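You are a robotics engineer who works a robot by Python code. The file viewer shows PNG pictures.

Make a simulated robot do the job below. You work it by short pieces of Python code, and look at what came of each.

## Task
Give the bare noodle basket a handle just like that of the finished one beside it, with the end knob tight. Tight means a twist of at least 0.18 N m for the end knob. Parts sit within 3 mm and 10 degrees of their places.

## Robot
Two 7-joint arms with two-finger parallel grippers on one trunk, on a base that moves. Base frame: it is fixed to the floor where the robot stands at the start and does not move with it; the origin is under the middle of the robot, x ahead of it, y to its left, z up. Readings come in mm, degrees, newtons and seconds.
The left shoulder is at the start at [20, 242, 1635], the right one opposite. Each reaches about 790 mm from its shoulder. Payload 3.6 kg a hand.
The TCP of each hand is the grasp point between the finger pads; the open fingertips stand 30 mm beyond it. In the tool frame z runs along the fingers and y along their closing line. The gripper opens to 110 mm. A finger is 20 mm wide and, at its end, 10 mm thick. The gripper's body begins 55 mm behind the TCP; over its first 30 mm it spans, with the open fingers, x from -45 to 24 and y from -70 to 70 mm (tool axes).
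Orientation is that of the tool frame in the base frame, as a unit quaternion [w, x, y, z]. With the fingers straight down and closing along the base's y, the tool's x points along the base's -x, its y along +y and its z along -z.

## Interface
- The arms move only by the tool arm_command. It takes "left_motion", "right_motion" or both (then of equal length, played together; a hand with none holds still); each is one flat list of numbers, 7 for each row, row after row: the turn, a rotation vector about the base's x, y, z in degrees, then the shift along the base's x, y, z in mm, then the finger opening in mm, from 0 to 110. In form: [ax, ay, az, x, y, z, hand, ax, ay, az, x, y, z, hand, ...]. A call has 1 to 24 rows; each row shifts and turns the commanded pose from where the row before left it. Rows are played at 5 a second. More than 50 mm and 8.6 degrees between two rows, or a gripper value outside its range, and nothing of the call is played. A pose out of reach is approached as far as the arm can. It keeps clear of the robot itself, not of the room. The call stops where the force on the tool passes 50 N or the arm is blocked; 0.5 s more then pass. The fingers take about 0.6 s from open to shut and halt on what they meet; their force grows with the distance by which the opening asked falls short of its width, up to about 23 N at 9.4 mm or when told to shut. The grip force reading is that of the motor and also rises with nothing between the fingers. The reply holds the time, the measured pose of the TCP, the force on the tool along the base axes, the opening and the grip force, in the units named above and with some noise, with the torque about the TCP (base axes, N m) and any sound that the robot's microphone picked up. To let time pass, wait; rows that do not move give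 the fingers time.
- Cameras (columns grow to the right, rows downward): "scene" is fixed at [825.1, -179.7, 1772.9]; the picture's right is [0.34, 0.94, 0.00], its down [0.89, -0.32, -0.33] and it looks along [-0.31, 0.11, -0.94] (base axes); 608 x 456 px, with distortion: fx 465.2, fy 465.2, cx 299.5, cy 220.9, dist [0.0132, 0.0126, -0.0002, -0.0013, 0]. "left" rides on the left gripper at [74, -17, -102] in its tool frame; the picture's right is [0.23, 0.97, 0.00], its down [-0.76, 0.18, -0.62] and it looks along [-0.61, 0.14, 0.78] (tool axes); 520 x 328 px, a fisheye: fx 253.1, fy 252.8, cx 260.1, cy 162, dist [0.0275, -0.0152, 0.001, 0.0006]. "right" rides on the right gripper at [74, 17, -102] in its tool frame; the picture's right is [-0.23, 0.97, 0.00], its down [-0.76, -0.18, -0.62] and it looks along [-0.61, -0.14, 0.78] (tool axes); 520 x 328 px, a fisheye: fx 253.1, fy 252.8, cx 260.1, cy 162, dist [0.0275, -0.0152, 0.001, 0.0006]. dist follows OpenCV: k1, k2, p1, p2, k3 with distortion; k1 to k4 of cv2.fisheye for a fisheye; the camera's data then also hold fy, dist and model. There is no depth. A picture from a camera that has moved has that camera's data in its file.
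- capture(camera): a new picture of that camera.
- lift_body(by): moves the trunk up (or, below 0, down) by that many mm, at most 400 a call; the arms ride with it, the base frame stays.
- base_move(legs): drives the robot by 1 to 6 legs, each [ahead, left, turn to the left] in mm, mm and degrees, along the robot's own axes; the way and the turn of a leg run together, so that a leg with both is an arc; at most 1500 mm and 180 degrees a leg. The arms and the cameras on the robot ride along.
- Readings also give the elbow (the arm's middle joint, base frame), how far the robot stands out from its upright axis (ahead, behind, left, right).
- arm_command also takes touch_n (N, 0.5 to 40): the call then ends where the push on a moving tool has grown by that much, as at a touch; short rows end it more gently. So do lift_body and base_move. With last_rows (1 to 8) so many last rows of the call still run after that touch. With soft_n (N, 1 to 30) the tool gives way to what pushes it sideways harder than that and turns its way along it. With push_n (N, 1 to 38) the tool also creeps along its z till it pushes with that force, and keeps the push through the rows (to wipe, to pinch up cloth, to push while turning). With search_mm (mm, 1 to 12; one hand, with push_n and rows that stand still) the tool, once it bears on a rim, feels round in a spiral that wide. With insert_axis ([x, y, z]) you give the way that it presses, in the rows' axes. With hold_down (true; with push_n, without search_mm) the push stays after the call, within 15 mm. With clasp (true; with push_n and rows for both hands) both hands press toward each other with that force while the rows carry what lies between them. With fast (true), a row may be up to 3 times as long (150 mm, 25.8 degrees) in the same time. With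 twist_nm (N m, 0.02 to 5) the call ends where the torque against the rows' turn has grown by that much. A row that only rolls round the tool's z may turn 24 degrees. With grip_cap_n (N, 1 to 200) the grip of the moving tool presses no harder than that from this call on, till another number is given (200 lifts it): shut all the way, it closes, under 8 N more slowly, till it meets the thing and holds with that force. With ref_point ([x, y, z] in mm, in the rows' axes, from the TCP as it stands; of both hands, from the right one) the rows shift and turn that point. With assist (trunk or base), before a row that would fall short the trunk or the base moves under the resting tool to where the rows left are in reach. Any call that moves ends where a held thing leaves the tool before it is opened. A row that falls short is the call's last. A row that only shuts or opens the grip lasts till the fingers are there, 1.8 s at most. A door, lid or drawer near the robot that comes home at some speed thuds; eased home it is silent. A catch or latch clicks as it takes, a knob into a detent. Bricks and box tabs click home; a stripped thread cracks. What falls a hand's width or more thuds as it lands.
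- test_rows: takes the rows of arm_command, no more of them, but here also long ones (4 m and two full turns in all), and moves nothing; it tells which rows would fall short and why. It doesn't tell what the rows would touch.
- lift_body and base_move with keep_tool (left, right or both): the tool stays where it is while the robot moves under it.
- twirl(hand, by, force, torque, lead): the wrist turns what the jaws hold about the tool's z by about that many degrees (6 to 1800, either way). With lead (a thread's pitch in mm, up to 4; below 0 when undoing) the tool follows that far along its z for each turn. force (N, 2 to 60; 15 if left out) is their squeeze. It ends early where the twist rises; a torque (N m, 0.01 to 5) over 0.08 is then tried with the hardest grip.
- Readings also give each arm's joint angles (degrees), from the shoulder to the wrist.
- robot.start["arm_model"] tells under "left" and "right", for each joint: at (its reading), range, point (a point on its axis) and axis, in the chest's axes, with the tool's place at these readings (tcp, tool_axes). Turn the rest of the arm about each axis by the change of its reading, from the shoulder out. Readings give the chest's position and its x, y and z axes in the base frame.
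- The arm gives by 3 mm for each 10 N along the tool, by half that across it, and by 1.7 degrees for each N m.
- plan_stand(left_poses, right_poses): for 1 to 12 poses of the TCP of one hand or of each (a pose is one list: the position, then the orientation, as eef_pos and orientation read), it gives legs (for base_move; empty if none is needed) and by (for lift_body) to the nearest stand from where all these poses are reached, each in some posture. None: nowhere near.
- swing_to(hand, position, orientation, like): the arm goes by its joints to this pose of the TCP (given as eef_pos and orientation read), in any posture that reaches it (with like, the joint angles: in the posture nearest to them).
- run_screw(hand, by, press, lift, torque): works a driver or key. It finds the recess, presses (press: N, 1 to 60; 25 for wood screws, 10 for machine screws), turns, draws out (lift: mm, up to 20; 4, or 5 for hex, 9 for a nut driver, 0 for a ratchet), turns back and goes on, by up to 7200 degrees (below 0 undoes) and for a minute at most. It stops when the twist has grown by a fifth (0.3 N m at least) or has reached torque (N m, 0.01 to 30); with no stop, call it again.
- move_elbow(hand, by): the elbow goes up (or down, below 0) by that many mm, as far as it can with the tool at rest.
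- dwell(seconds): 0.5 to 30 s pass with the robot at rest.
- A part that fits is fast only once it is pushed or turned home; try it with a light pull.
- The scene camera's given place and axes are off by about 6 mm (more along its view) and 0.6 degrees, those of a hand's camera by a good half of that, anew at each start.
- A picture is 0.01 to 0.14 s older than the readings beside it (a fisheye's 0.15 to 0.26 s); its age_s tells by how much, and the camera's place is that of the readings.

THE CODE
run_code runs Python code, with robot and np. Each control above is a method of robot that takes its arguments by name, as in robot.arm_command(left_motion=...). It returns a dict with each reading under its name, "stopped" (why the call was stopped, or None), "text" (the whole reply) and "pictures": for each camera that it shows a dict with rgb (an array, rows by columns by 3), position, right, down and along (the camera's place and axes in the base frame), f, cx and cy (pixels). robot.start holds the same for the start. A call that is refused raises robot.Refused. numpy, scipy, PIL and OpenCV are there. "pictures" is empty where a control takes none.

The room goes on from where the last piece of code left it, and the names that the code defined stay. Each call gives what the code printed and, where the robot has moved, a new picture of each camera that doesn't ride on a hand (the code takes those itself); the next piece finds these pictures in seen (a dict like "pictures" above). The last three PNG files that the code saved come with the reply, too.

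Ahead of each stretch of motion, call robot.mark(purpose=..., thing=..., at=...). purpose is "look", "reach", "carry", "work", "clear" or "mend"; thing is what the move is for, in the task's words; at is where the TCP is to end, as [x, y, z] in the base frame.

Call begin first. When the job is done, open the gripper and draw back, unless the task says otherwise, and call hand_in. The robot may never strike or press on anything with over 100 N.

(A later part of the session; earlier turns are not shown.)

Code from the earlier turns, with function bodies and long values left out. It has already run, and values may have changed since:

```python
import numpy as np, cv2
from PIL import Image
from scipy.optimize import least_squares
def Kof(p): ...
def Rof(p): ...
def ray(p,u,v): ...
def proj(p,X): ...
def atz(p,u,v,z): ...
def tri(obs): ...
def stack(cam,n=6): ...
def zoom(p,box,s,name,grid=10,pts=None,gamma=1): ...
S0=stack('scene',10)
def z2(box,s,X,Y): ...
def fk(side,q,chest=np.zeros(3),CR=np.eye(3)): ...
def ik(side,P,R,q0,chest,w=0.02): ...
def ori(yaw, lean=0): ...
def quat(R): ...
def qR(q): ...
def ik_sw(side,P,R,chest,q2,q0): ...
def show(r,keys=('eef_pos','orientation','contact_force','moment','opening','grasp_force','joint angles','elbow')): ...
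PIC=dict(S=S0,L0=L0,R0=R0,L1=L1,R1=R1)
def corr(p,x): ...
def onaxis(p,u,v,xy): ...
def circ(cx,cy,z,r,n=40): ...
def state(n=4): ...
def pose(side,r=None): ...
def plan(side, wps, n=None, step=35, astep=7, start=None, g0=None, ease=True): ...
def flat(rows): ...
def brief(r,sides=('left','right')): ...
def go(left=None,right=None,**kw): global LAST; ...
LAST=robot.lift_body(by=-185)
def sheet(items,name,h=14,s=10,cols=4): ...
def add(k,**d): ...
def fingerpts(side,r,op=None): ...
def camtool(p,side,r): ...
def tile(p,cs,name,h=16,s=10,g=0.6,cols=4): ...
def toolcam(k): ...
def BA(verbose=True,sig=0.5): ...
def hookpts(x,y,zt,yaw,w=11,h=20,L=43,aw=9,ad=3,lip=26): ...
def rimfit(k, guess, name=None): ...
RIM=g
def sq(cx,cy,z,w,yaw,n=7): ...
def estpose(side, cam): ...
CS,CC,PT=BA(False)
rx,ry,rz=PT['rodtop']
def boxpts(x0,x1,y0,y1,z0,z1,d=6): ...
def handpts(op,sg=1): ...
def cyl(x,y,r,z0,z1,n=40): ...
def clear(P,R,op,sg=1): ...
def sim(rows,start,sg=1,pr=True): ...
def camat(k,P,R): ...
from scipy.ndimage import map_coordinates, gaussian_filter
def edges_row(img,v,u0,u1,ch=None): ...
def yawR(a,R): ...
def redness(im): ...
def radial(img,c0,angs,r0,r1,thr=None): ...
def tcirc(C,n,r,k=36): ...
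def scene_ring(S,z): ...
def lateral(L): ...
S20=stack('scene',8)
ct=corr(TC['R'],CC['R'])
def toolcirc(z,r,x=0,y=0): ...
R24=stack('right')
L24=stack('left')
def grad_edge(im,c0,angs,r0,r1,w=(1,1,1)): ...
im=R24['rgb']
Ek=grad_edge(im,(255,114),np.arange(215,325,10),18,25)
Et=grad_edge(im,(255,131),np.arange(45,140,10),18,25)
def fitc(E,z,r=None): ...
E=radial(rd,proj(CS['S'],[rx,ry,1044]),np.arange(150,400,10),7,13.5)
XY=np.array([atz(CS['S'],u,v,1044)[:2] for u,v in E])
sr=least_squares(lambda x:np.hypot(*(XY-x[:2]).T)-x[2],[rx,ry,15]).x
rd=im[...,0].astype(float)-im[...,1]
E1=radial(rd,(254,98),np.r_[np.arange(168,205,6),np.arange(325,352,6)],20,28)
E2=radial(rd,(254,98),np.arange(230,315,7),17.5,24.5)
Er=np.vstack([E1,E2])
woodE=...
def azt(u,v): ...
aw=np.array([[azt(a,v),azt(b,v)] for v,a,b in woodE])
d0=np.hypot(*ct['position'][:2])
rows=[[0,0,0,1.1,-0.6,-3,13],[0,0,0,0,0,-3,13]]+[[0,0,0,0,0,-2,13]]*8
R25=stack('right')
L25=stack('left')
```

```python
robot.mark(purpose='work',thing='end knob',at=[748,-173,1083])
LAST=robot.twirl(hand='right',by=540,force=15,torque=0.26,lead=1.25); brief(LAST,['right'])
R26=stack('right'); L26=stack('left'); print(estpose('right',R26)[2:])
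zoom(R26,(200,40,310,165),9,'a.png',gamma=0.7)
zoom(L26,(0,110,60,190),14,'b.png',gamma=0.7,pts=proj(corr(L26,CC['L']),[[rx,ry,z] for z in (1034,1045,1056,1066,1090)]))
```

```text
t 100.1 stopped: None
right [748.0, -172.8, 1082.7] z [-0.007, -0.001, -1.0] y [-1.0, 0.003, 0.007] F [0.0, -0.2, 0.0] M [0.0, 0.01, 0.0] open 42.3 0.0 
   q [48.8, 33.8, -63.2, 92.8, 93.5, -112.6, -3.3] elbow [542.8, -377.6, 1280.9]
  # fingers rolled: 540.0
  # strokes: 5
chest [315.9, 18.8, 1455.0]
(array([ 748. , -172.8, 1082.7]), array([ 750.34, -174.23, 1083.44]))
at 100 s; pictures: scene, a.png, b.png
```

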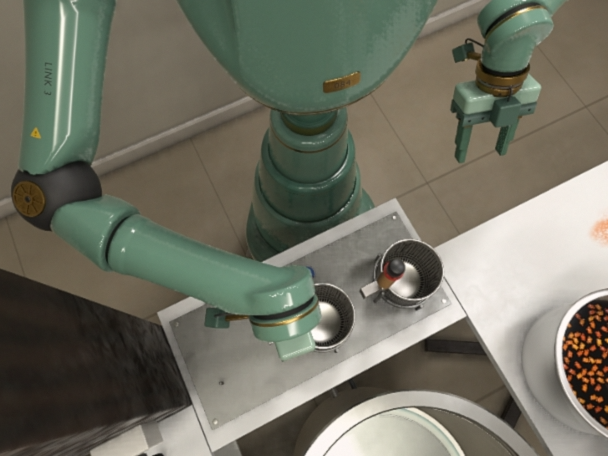

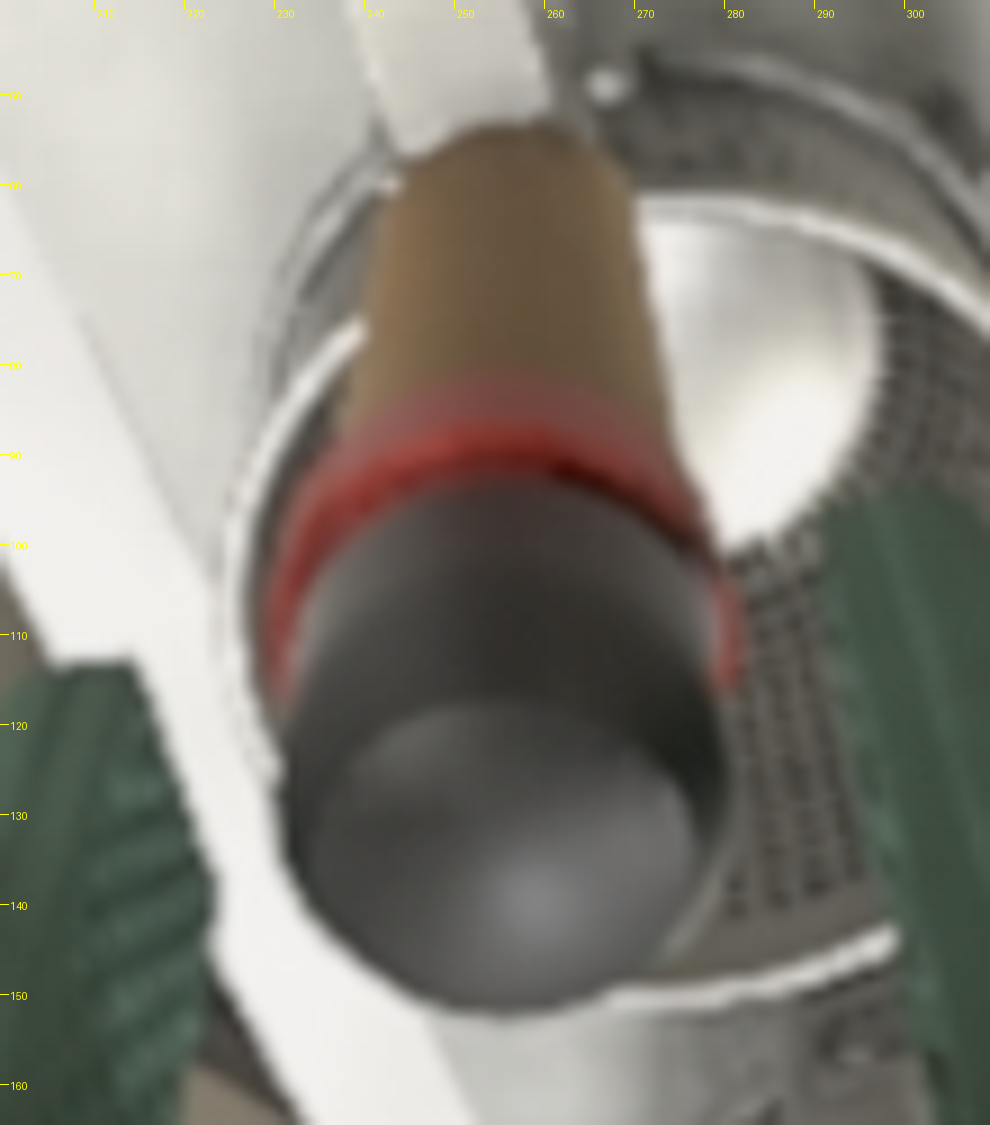

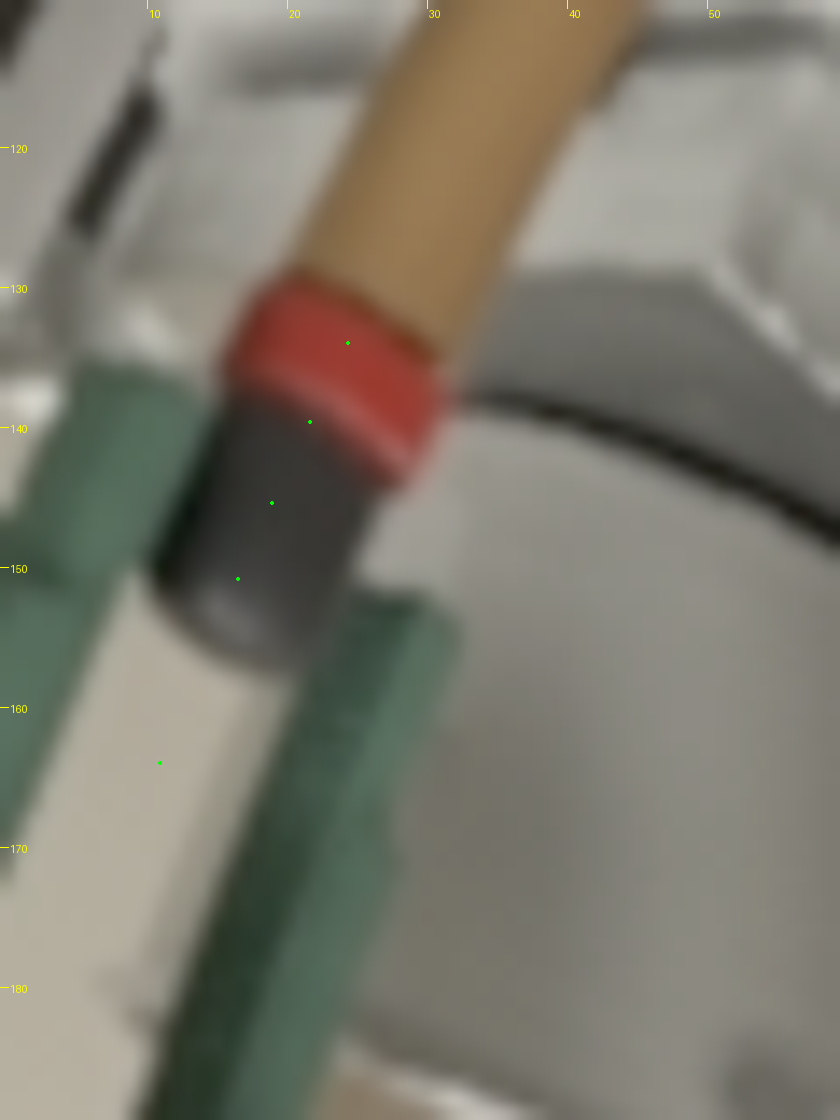

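```python
robot.mark(purpose='work',thing='end knob',at=[748,-173,1079])
LAST=robot.twirl(hand='right',by=1500,force=15,torque=0.26,lead=1.25); brief(LAST,['right'])
R27=stack('right'); L27=stack('left'); print(estpose('right',R27)[2:])
zoom(R27,(200,40,310,165),9,'a.png',gamma=0.7)
zoom(L27,(0,60,150,190),8,'b.png',gamma=0.7,pts=proj(corr(L27,CC['L']),[[rx,ry,z] for z in (1034,1045,1056,1071)]+[[723.9,15.4,z] for z in (1034,1045,1056,1071)]))
```

```text
t 163.2 stopped: the twist at the wrist rose to the torque asked for
right [748.1, -176.2, 1082.1] z [-0.01, -0.005, -1.0] y [-0.991, -0.137, 0.01] F [-0.1, 0.0, 0.6] M [0.01, 0.0, -0.01] open 42.5 0.1 
   q [58.3, 36.7, -77.4, 92.5, 95.9, -101.7, -12.5] elbow [562.2, -387.0, 1317.2]
  # fingers rolled: 873.0
  # strokes: 8
  # stopped: the twist at the wrist rose to the torque asked for
chest [315.8, 18.8, 1455.0]
(array([ 748.1, -176.2, 1082.1]), array([ 750.16, -175.51, 1082.81]))
at 163 s; pictures: scene, a.png, b.png
```

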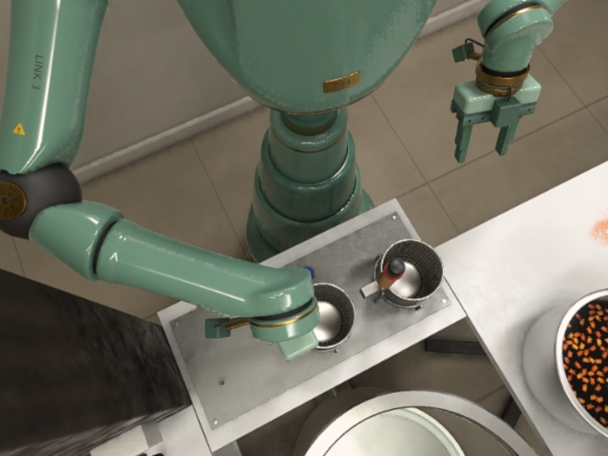

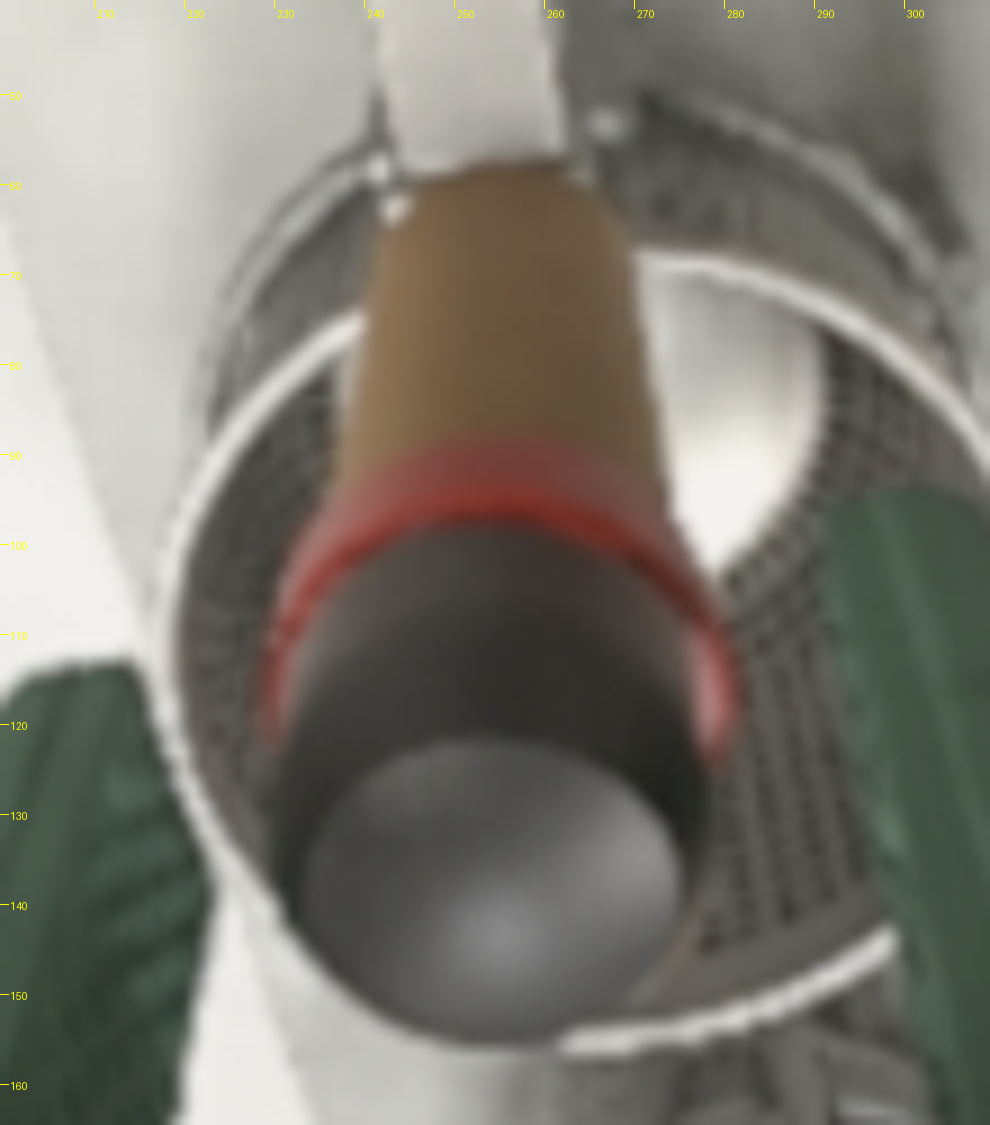

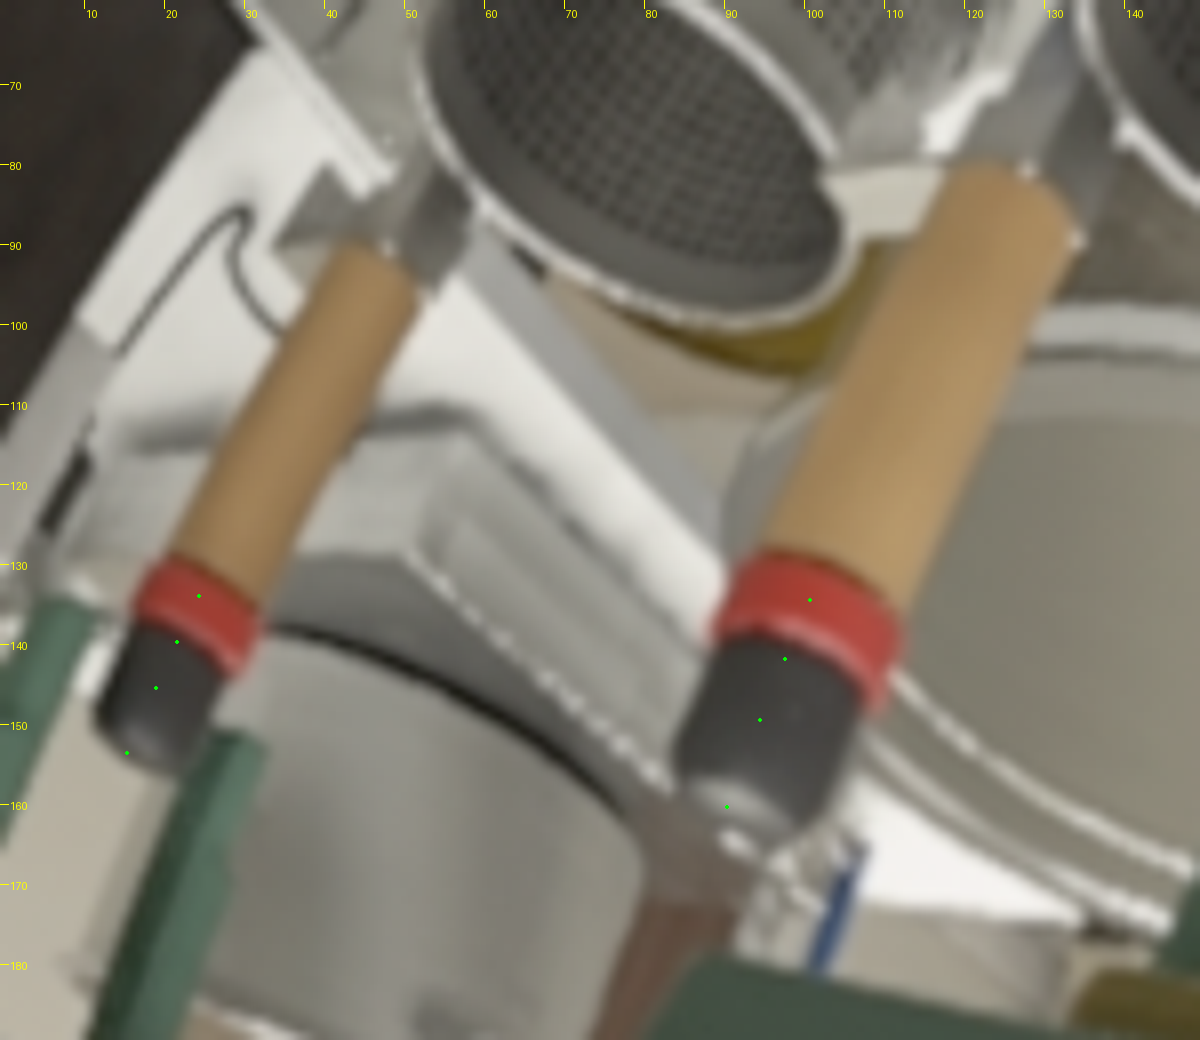

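```python
P,R,Pa,Pb=estpose('right',R27)
wp=[(P+[0,0,38],R,50),(P+[-45,-8,62],R,60),(np.array([640,-195,1150]),R,70)]
rows=plan('right',wp,start=(P,R),g0=42.5,step=30)
t=robot.test_rows(right_motion=flat(rows))['text']; print(t); print(rows[:,3:])
```

```text
every row is in reach
[[  0.     0.    14.7   44.96]
 [  0.     0.    21.94  49.6 ]
 [-16.37  -2.92  16.5   54.97]
 [-30.19  -5.35   9.11  60.26]
 [-26.28  -4.6    3.42  64.49]
 [-23.46  -4.06   1.64  68.09]
 [-12.84  -2.21   0.24  70.  ]]
at 163 s; pictures: scene
```

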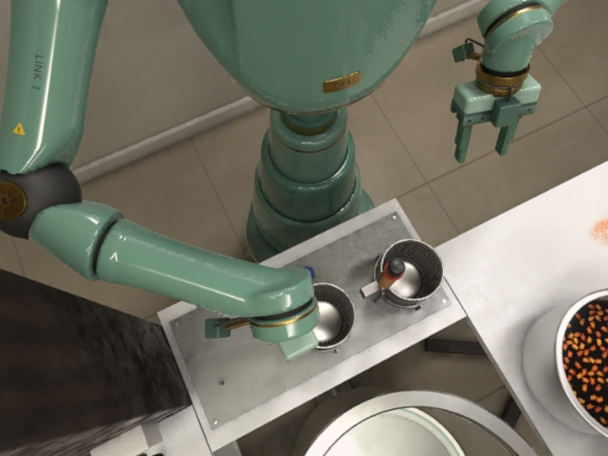

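```python
robot.mark(purpose='clear',thing='end knob',at=[640,-195,1150])
go(right=rows)
R28=stack('right'); L28=stack('left'); S28=stack('scene',8)
def stackpts(x,y): return np.vstack([circ(x,y,z,r,20) for z,r in ((950,14),(1034,16),(1045.3,16),(1070.5,10))]+[np.array(list(hookpts(x,y,949.7,6.5).values()))])
pp=np.vstack([stackpts(rx,ry),stackpts(723.9,15.4)])
zoom(S28,(250,225,455,365),6,'a.png',gamma=0.8)
zoom(L28,(0,60,150,190),8,'b.png',gamma=0.7,pts=proj(corr(L28,CC['L']),pp))
Image.fromarray(R28['rgb']).resize((1300,820),Image.BICUBIC).save('right.png')
for nm,(u,v) in dict(new=(0,0),).items(): pass
d=np.abs(S28['rgb'].astype(float)-S0['rgb']).mean(2)
print('change at finished basket',d[240:305,360:445].mean(),'blue',d[266:281,299:314].mean())
g=RIM.copy(); PIC['S28']=S28; CS['S28']=CS['S']; E=rimfit('S28',g); XY=np.array([atz(CS['S'],u,v,g[2])[:2] for u,v in E])
print('bare basket moved',least_squares(lambda x:np.hypot(*(XY-x[:2]).T)-x[2],g[[0,1,3]],loss='soft_l1',f_scale=.5).x-g[[0,1,3]]); del PIC['S28']
```

```text
t 165.5 stopped: None
right [639.3, -193.8, 1149.5] z [-0.008, -0.009, -1.0] y [-0.991, -0.137, 0.009] F [0.6, -0.3, 0.1] M [-0.01, 0.0, -0.01] open 69.7 0.1 
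   q [62.7, 52.5, -81.1, 124.9, 103.5, -108.3, 7.6] elbow [516.6, -452.7, 1358.2]
  # right joints allow a turn about the tool's z of: [160.0, -180.0]
chest [315.8, 18.7, 1455.0]
change at finished basket 14.434449472096533 blue 2.408888888888889
bare basket moved [ 0.65  0.66 -0.14]
at 166 s; pictures: scene, a.png, b.png, right.png
```

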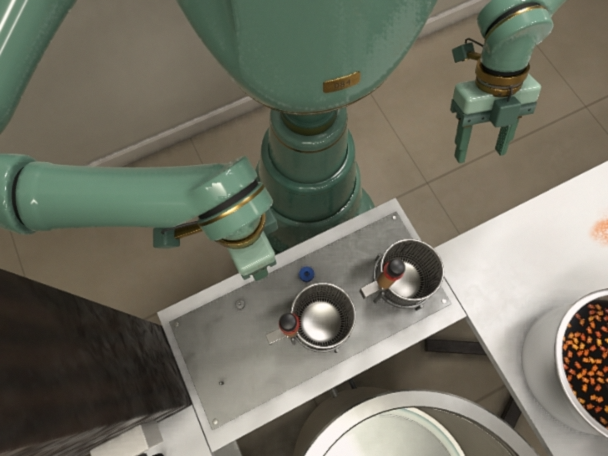

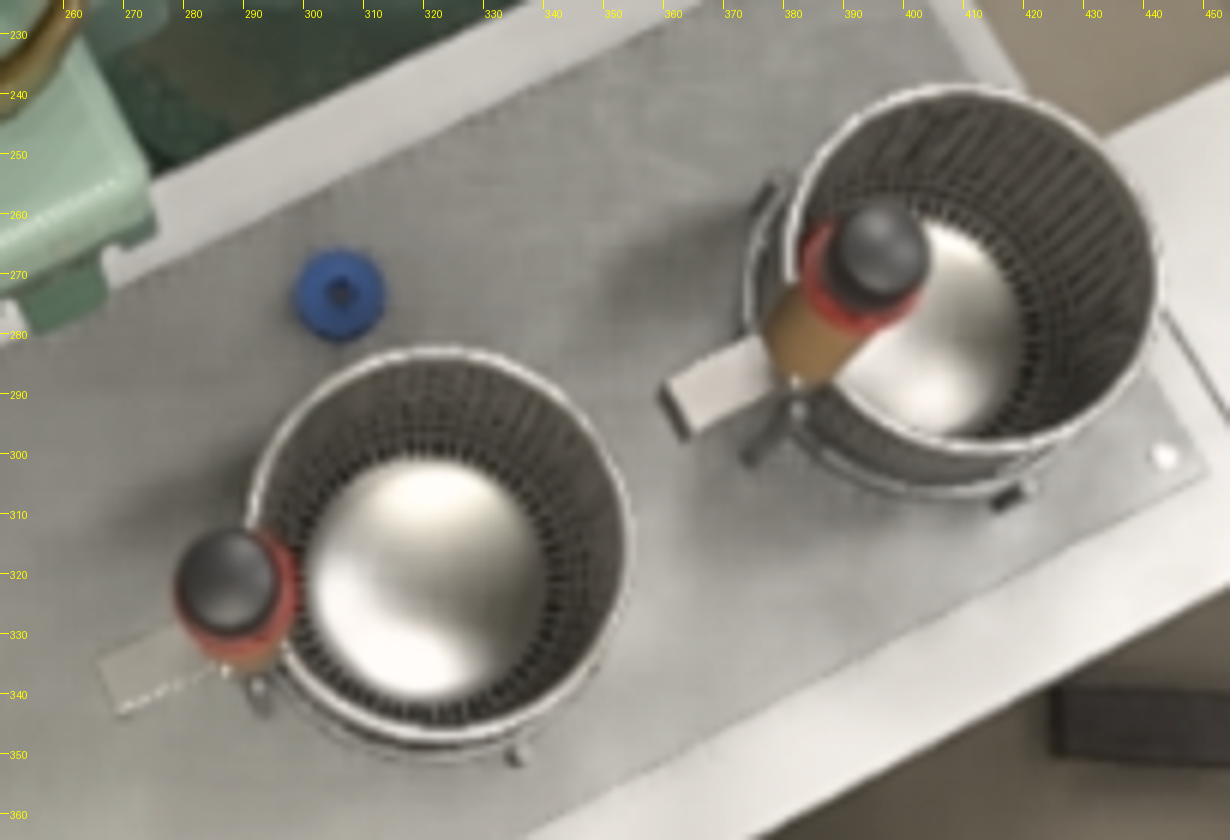

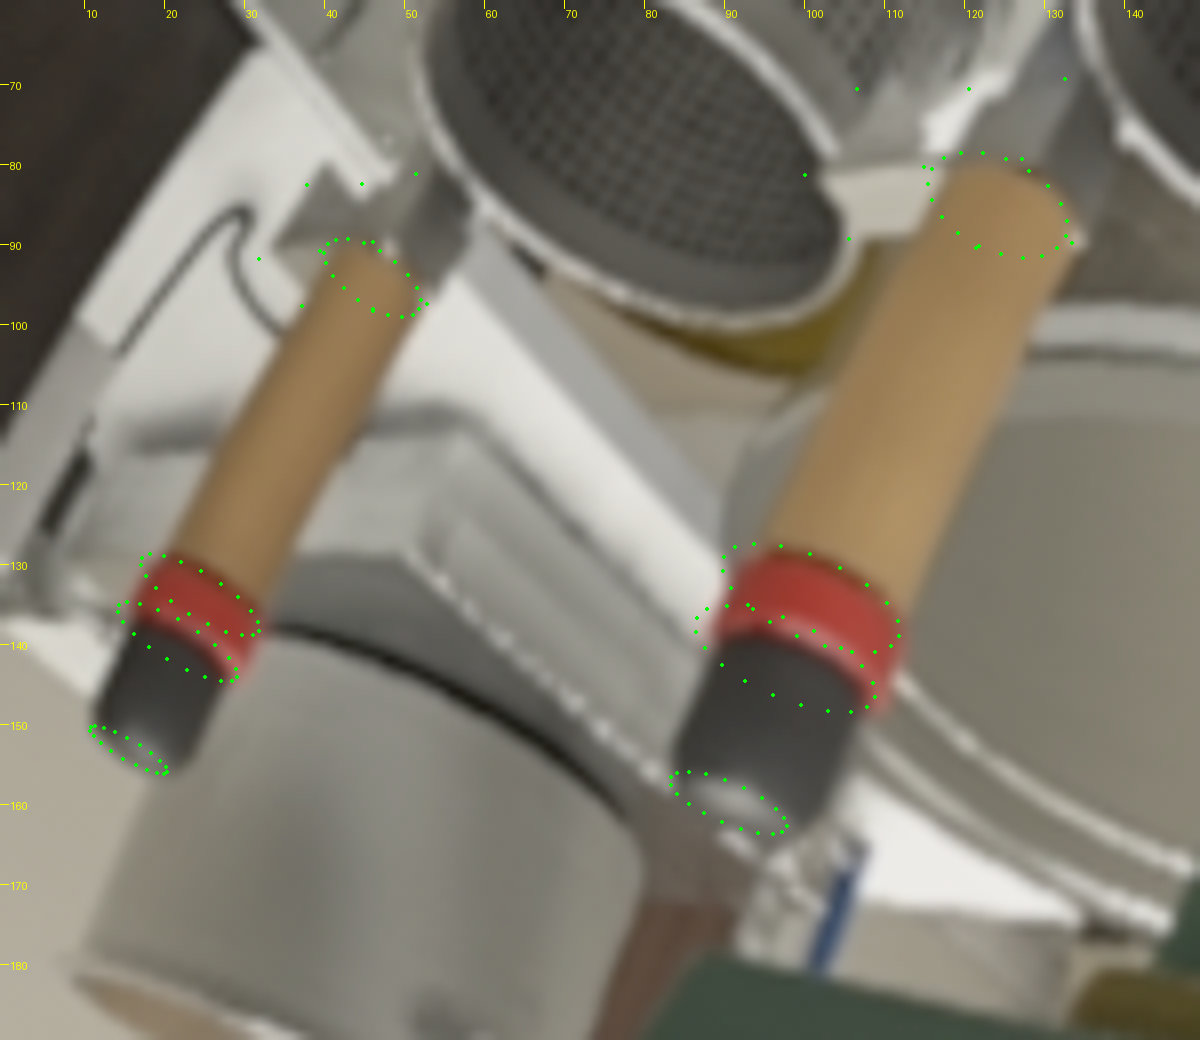

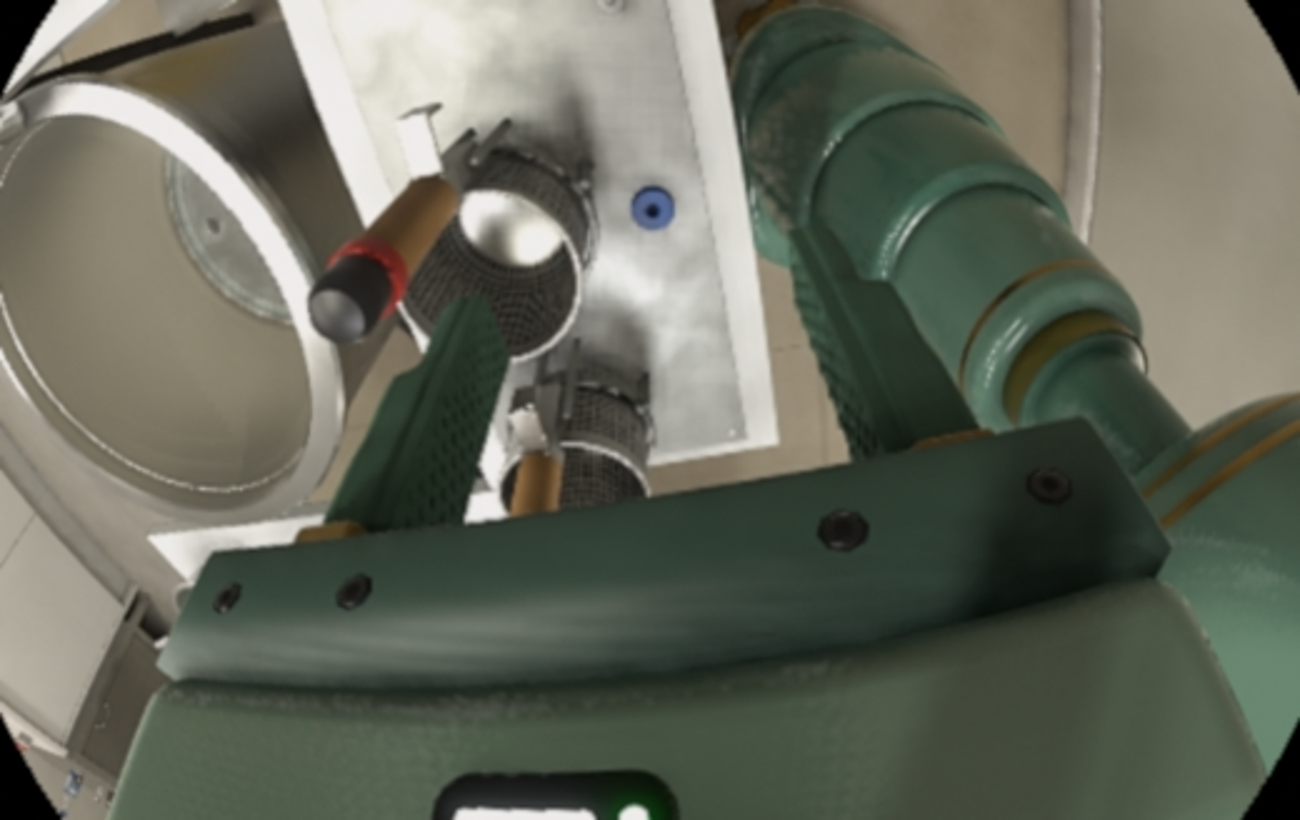

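Request:
hand_in()

```text
Handed in.
```

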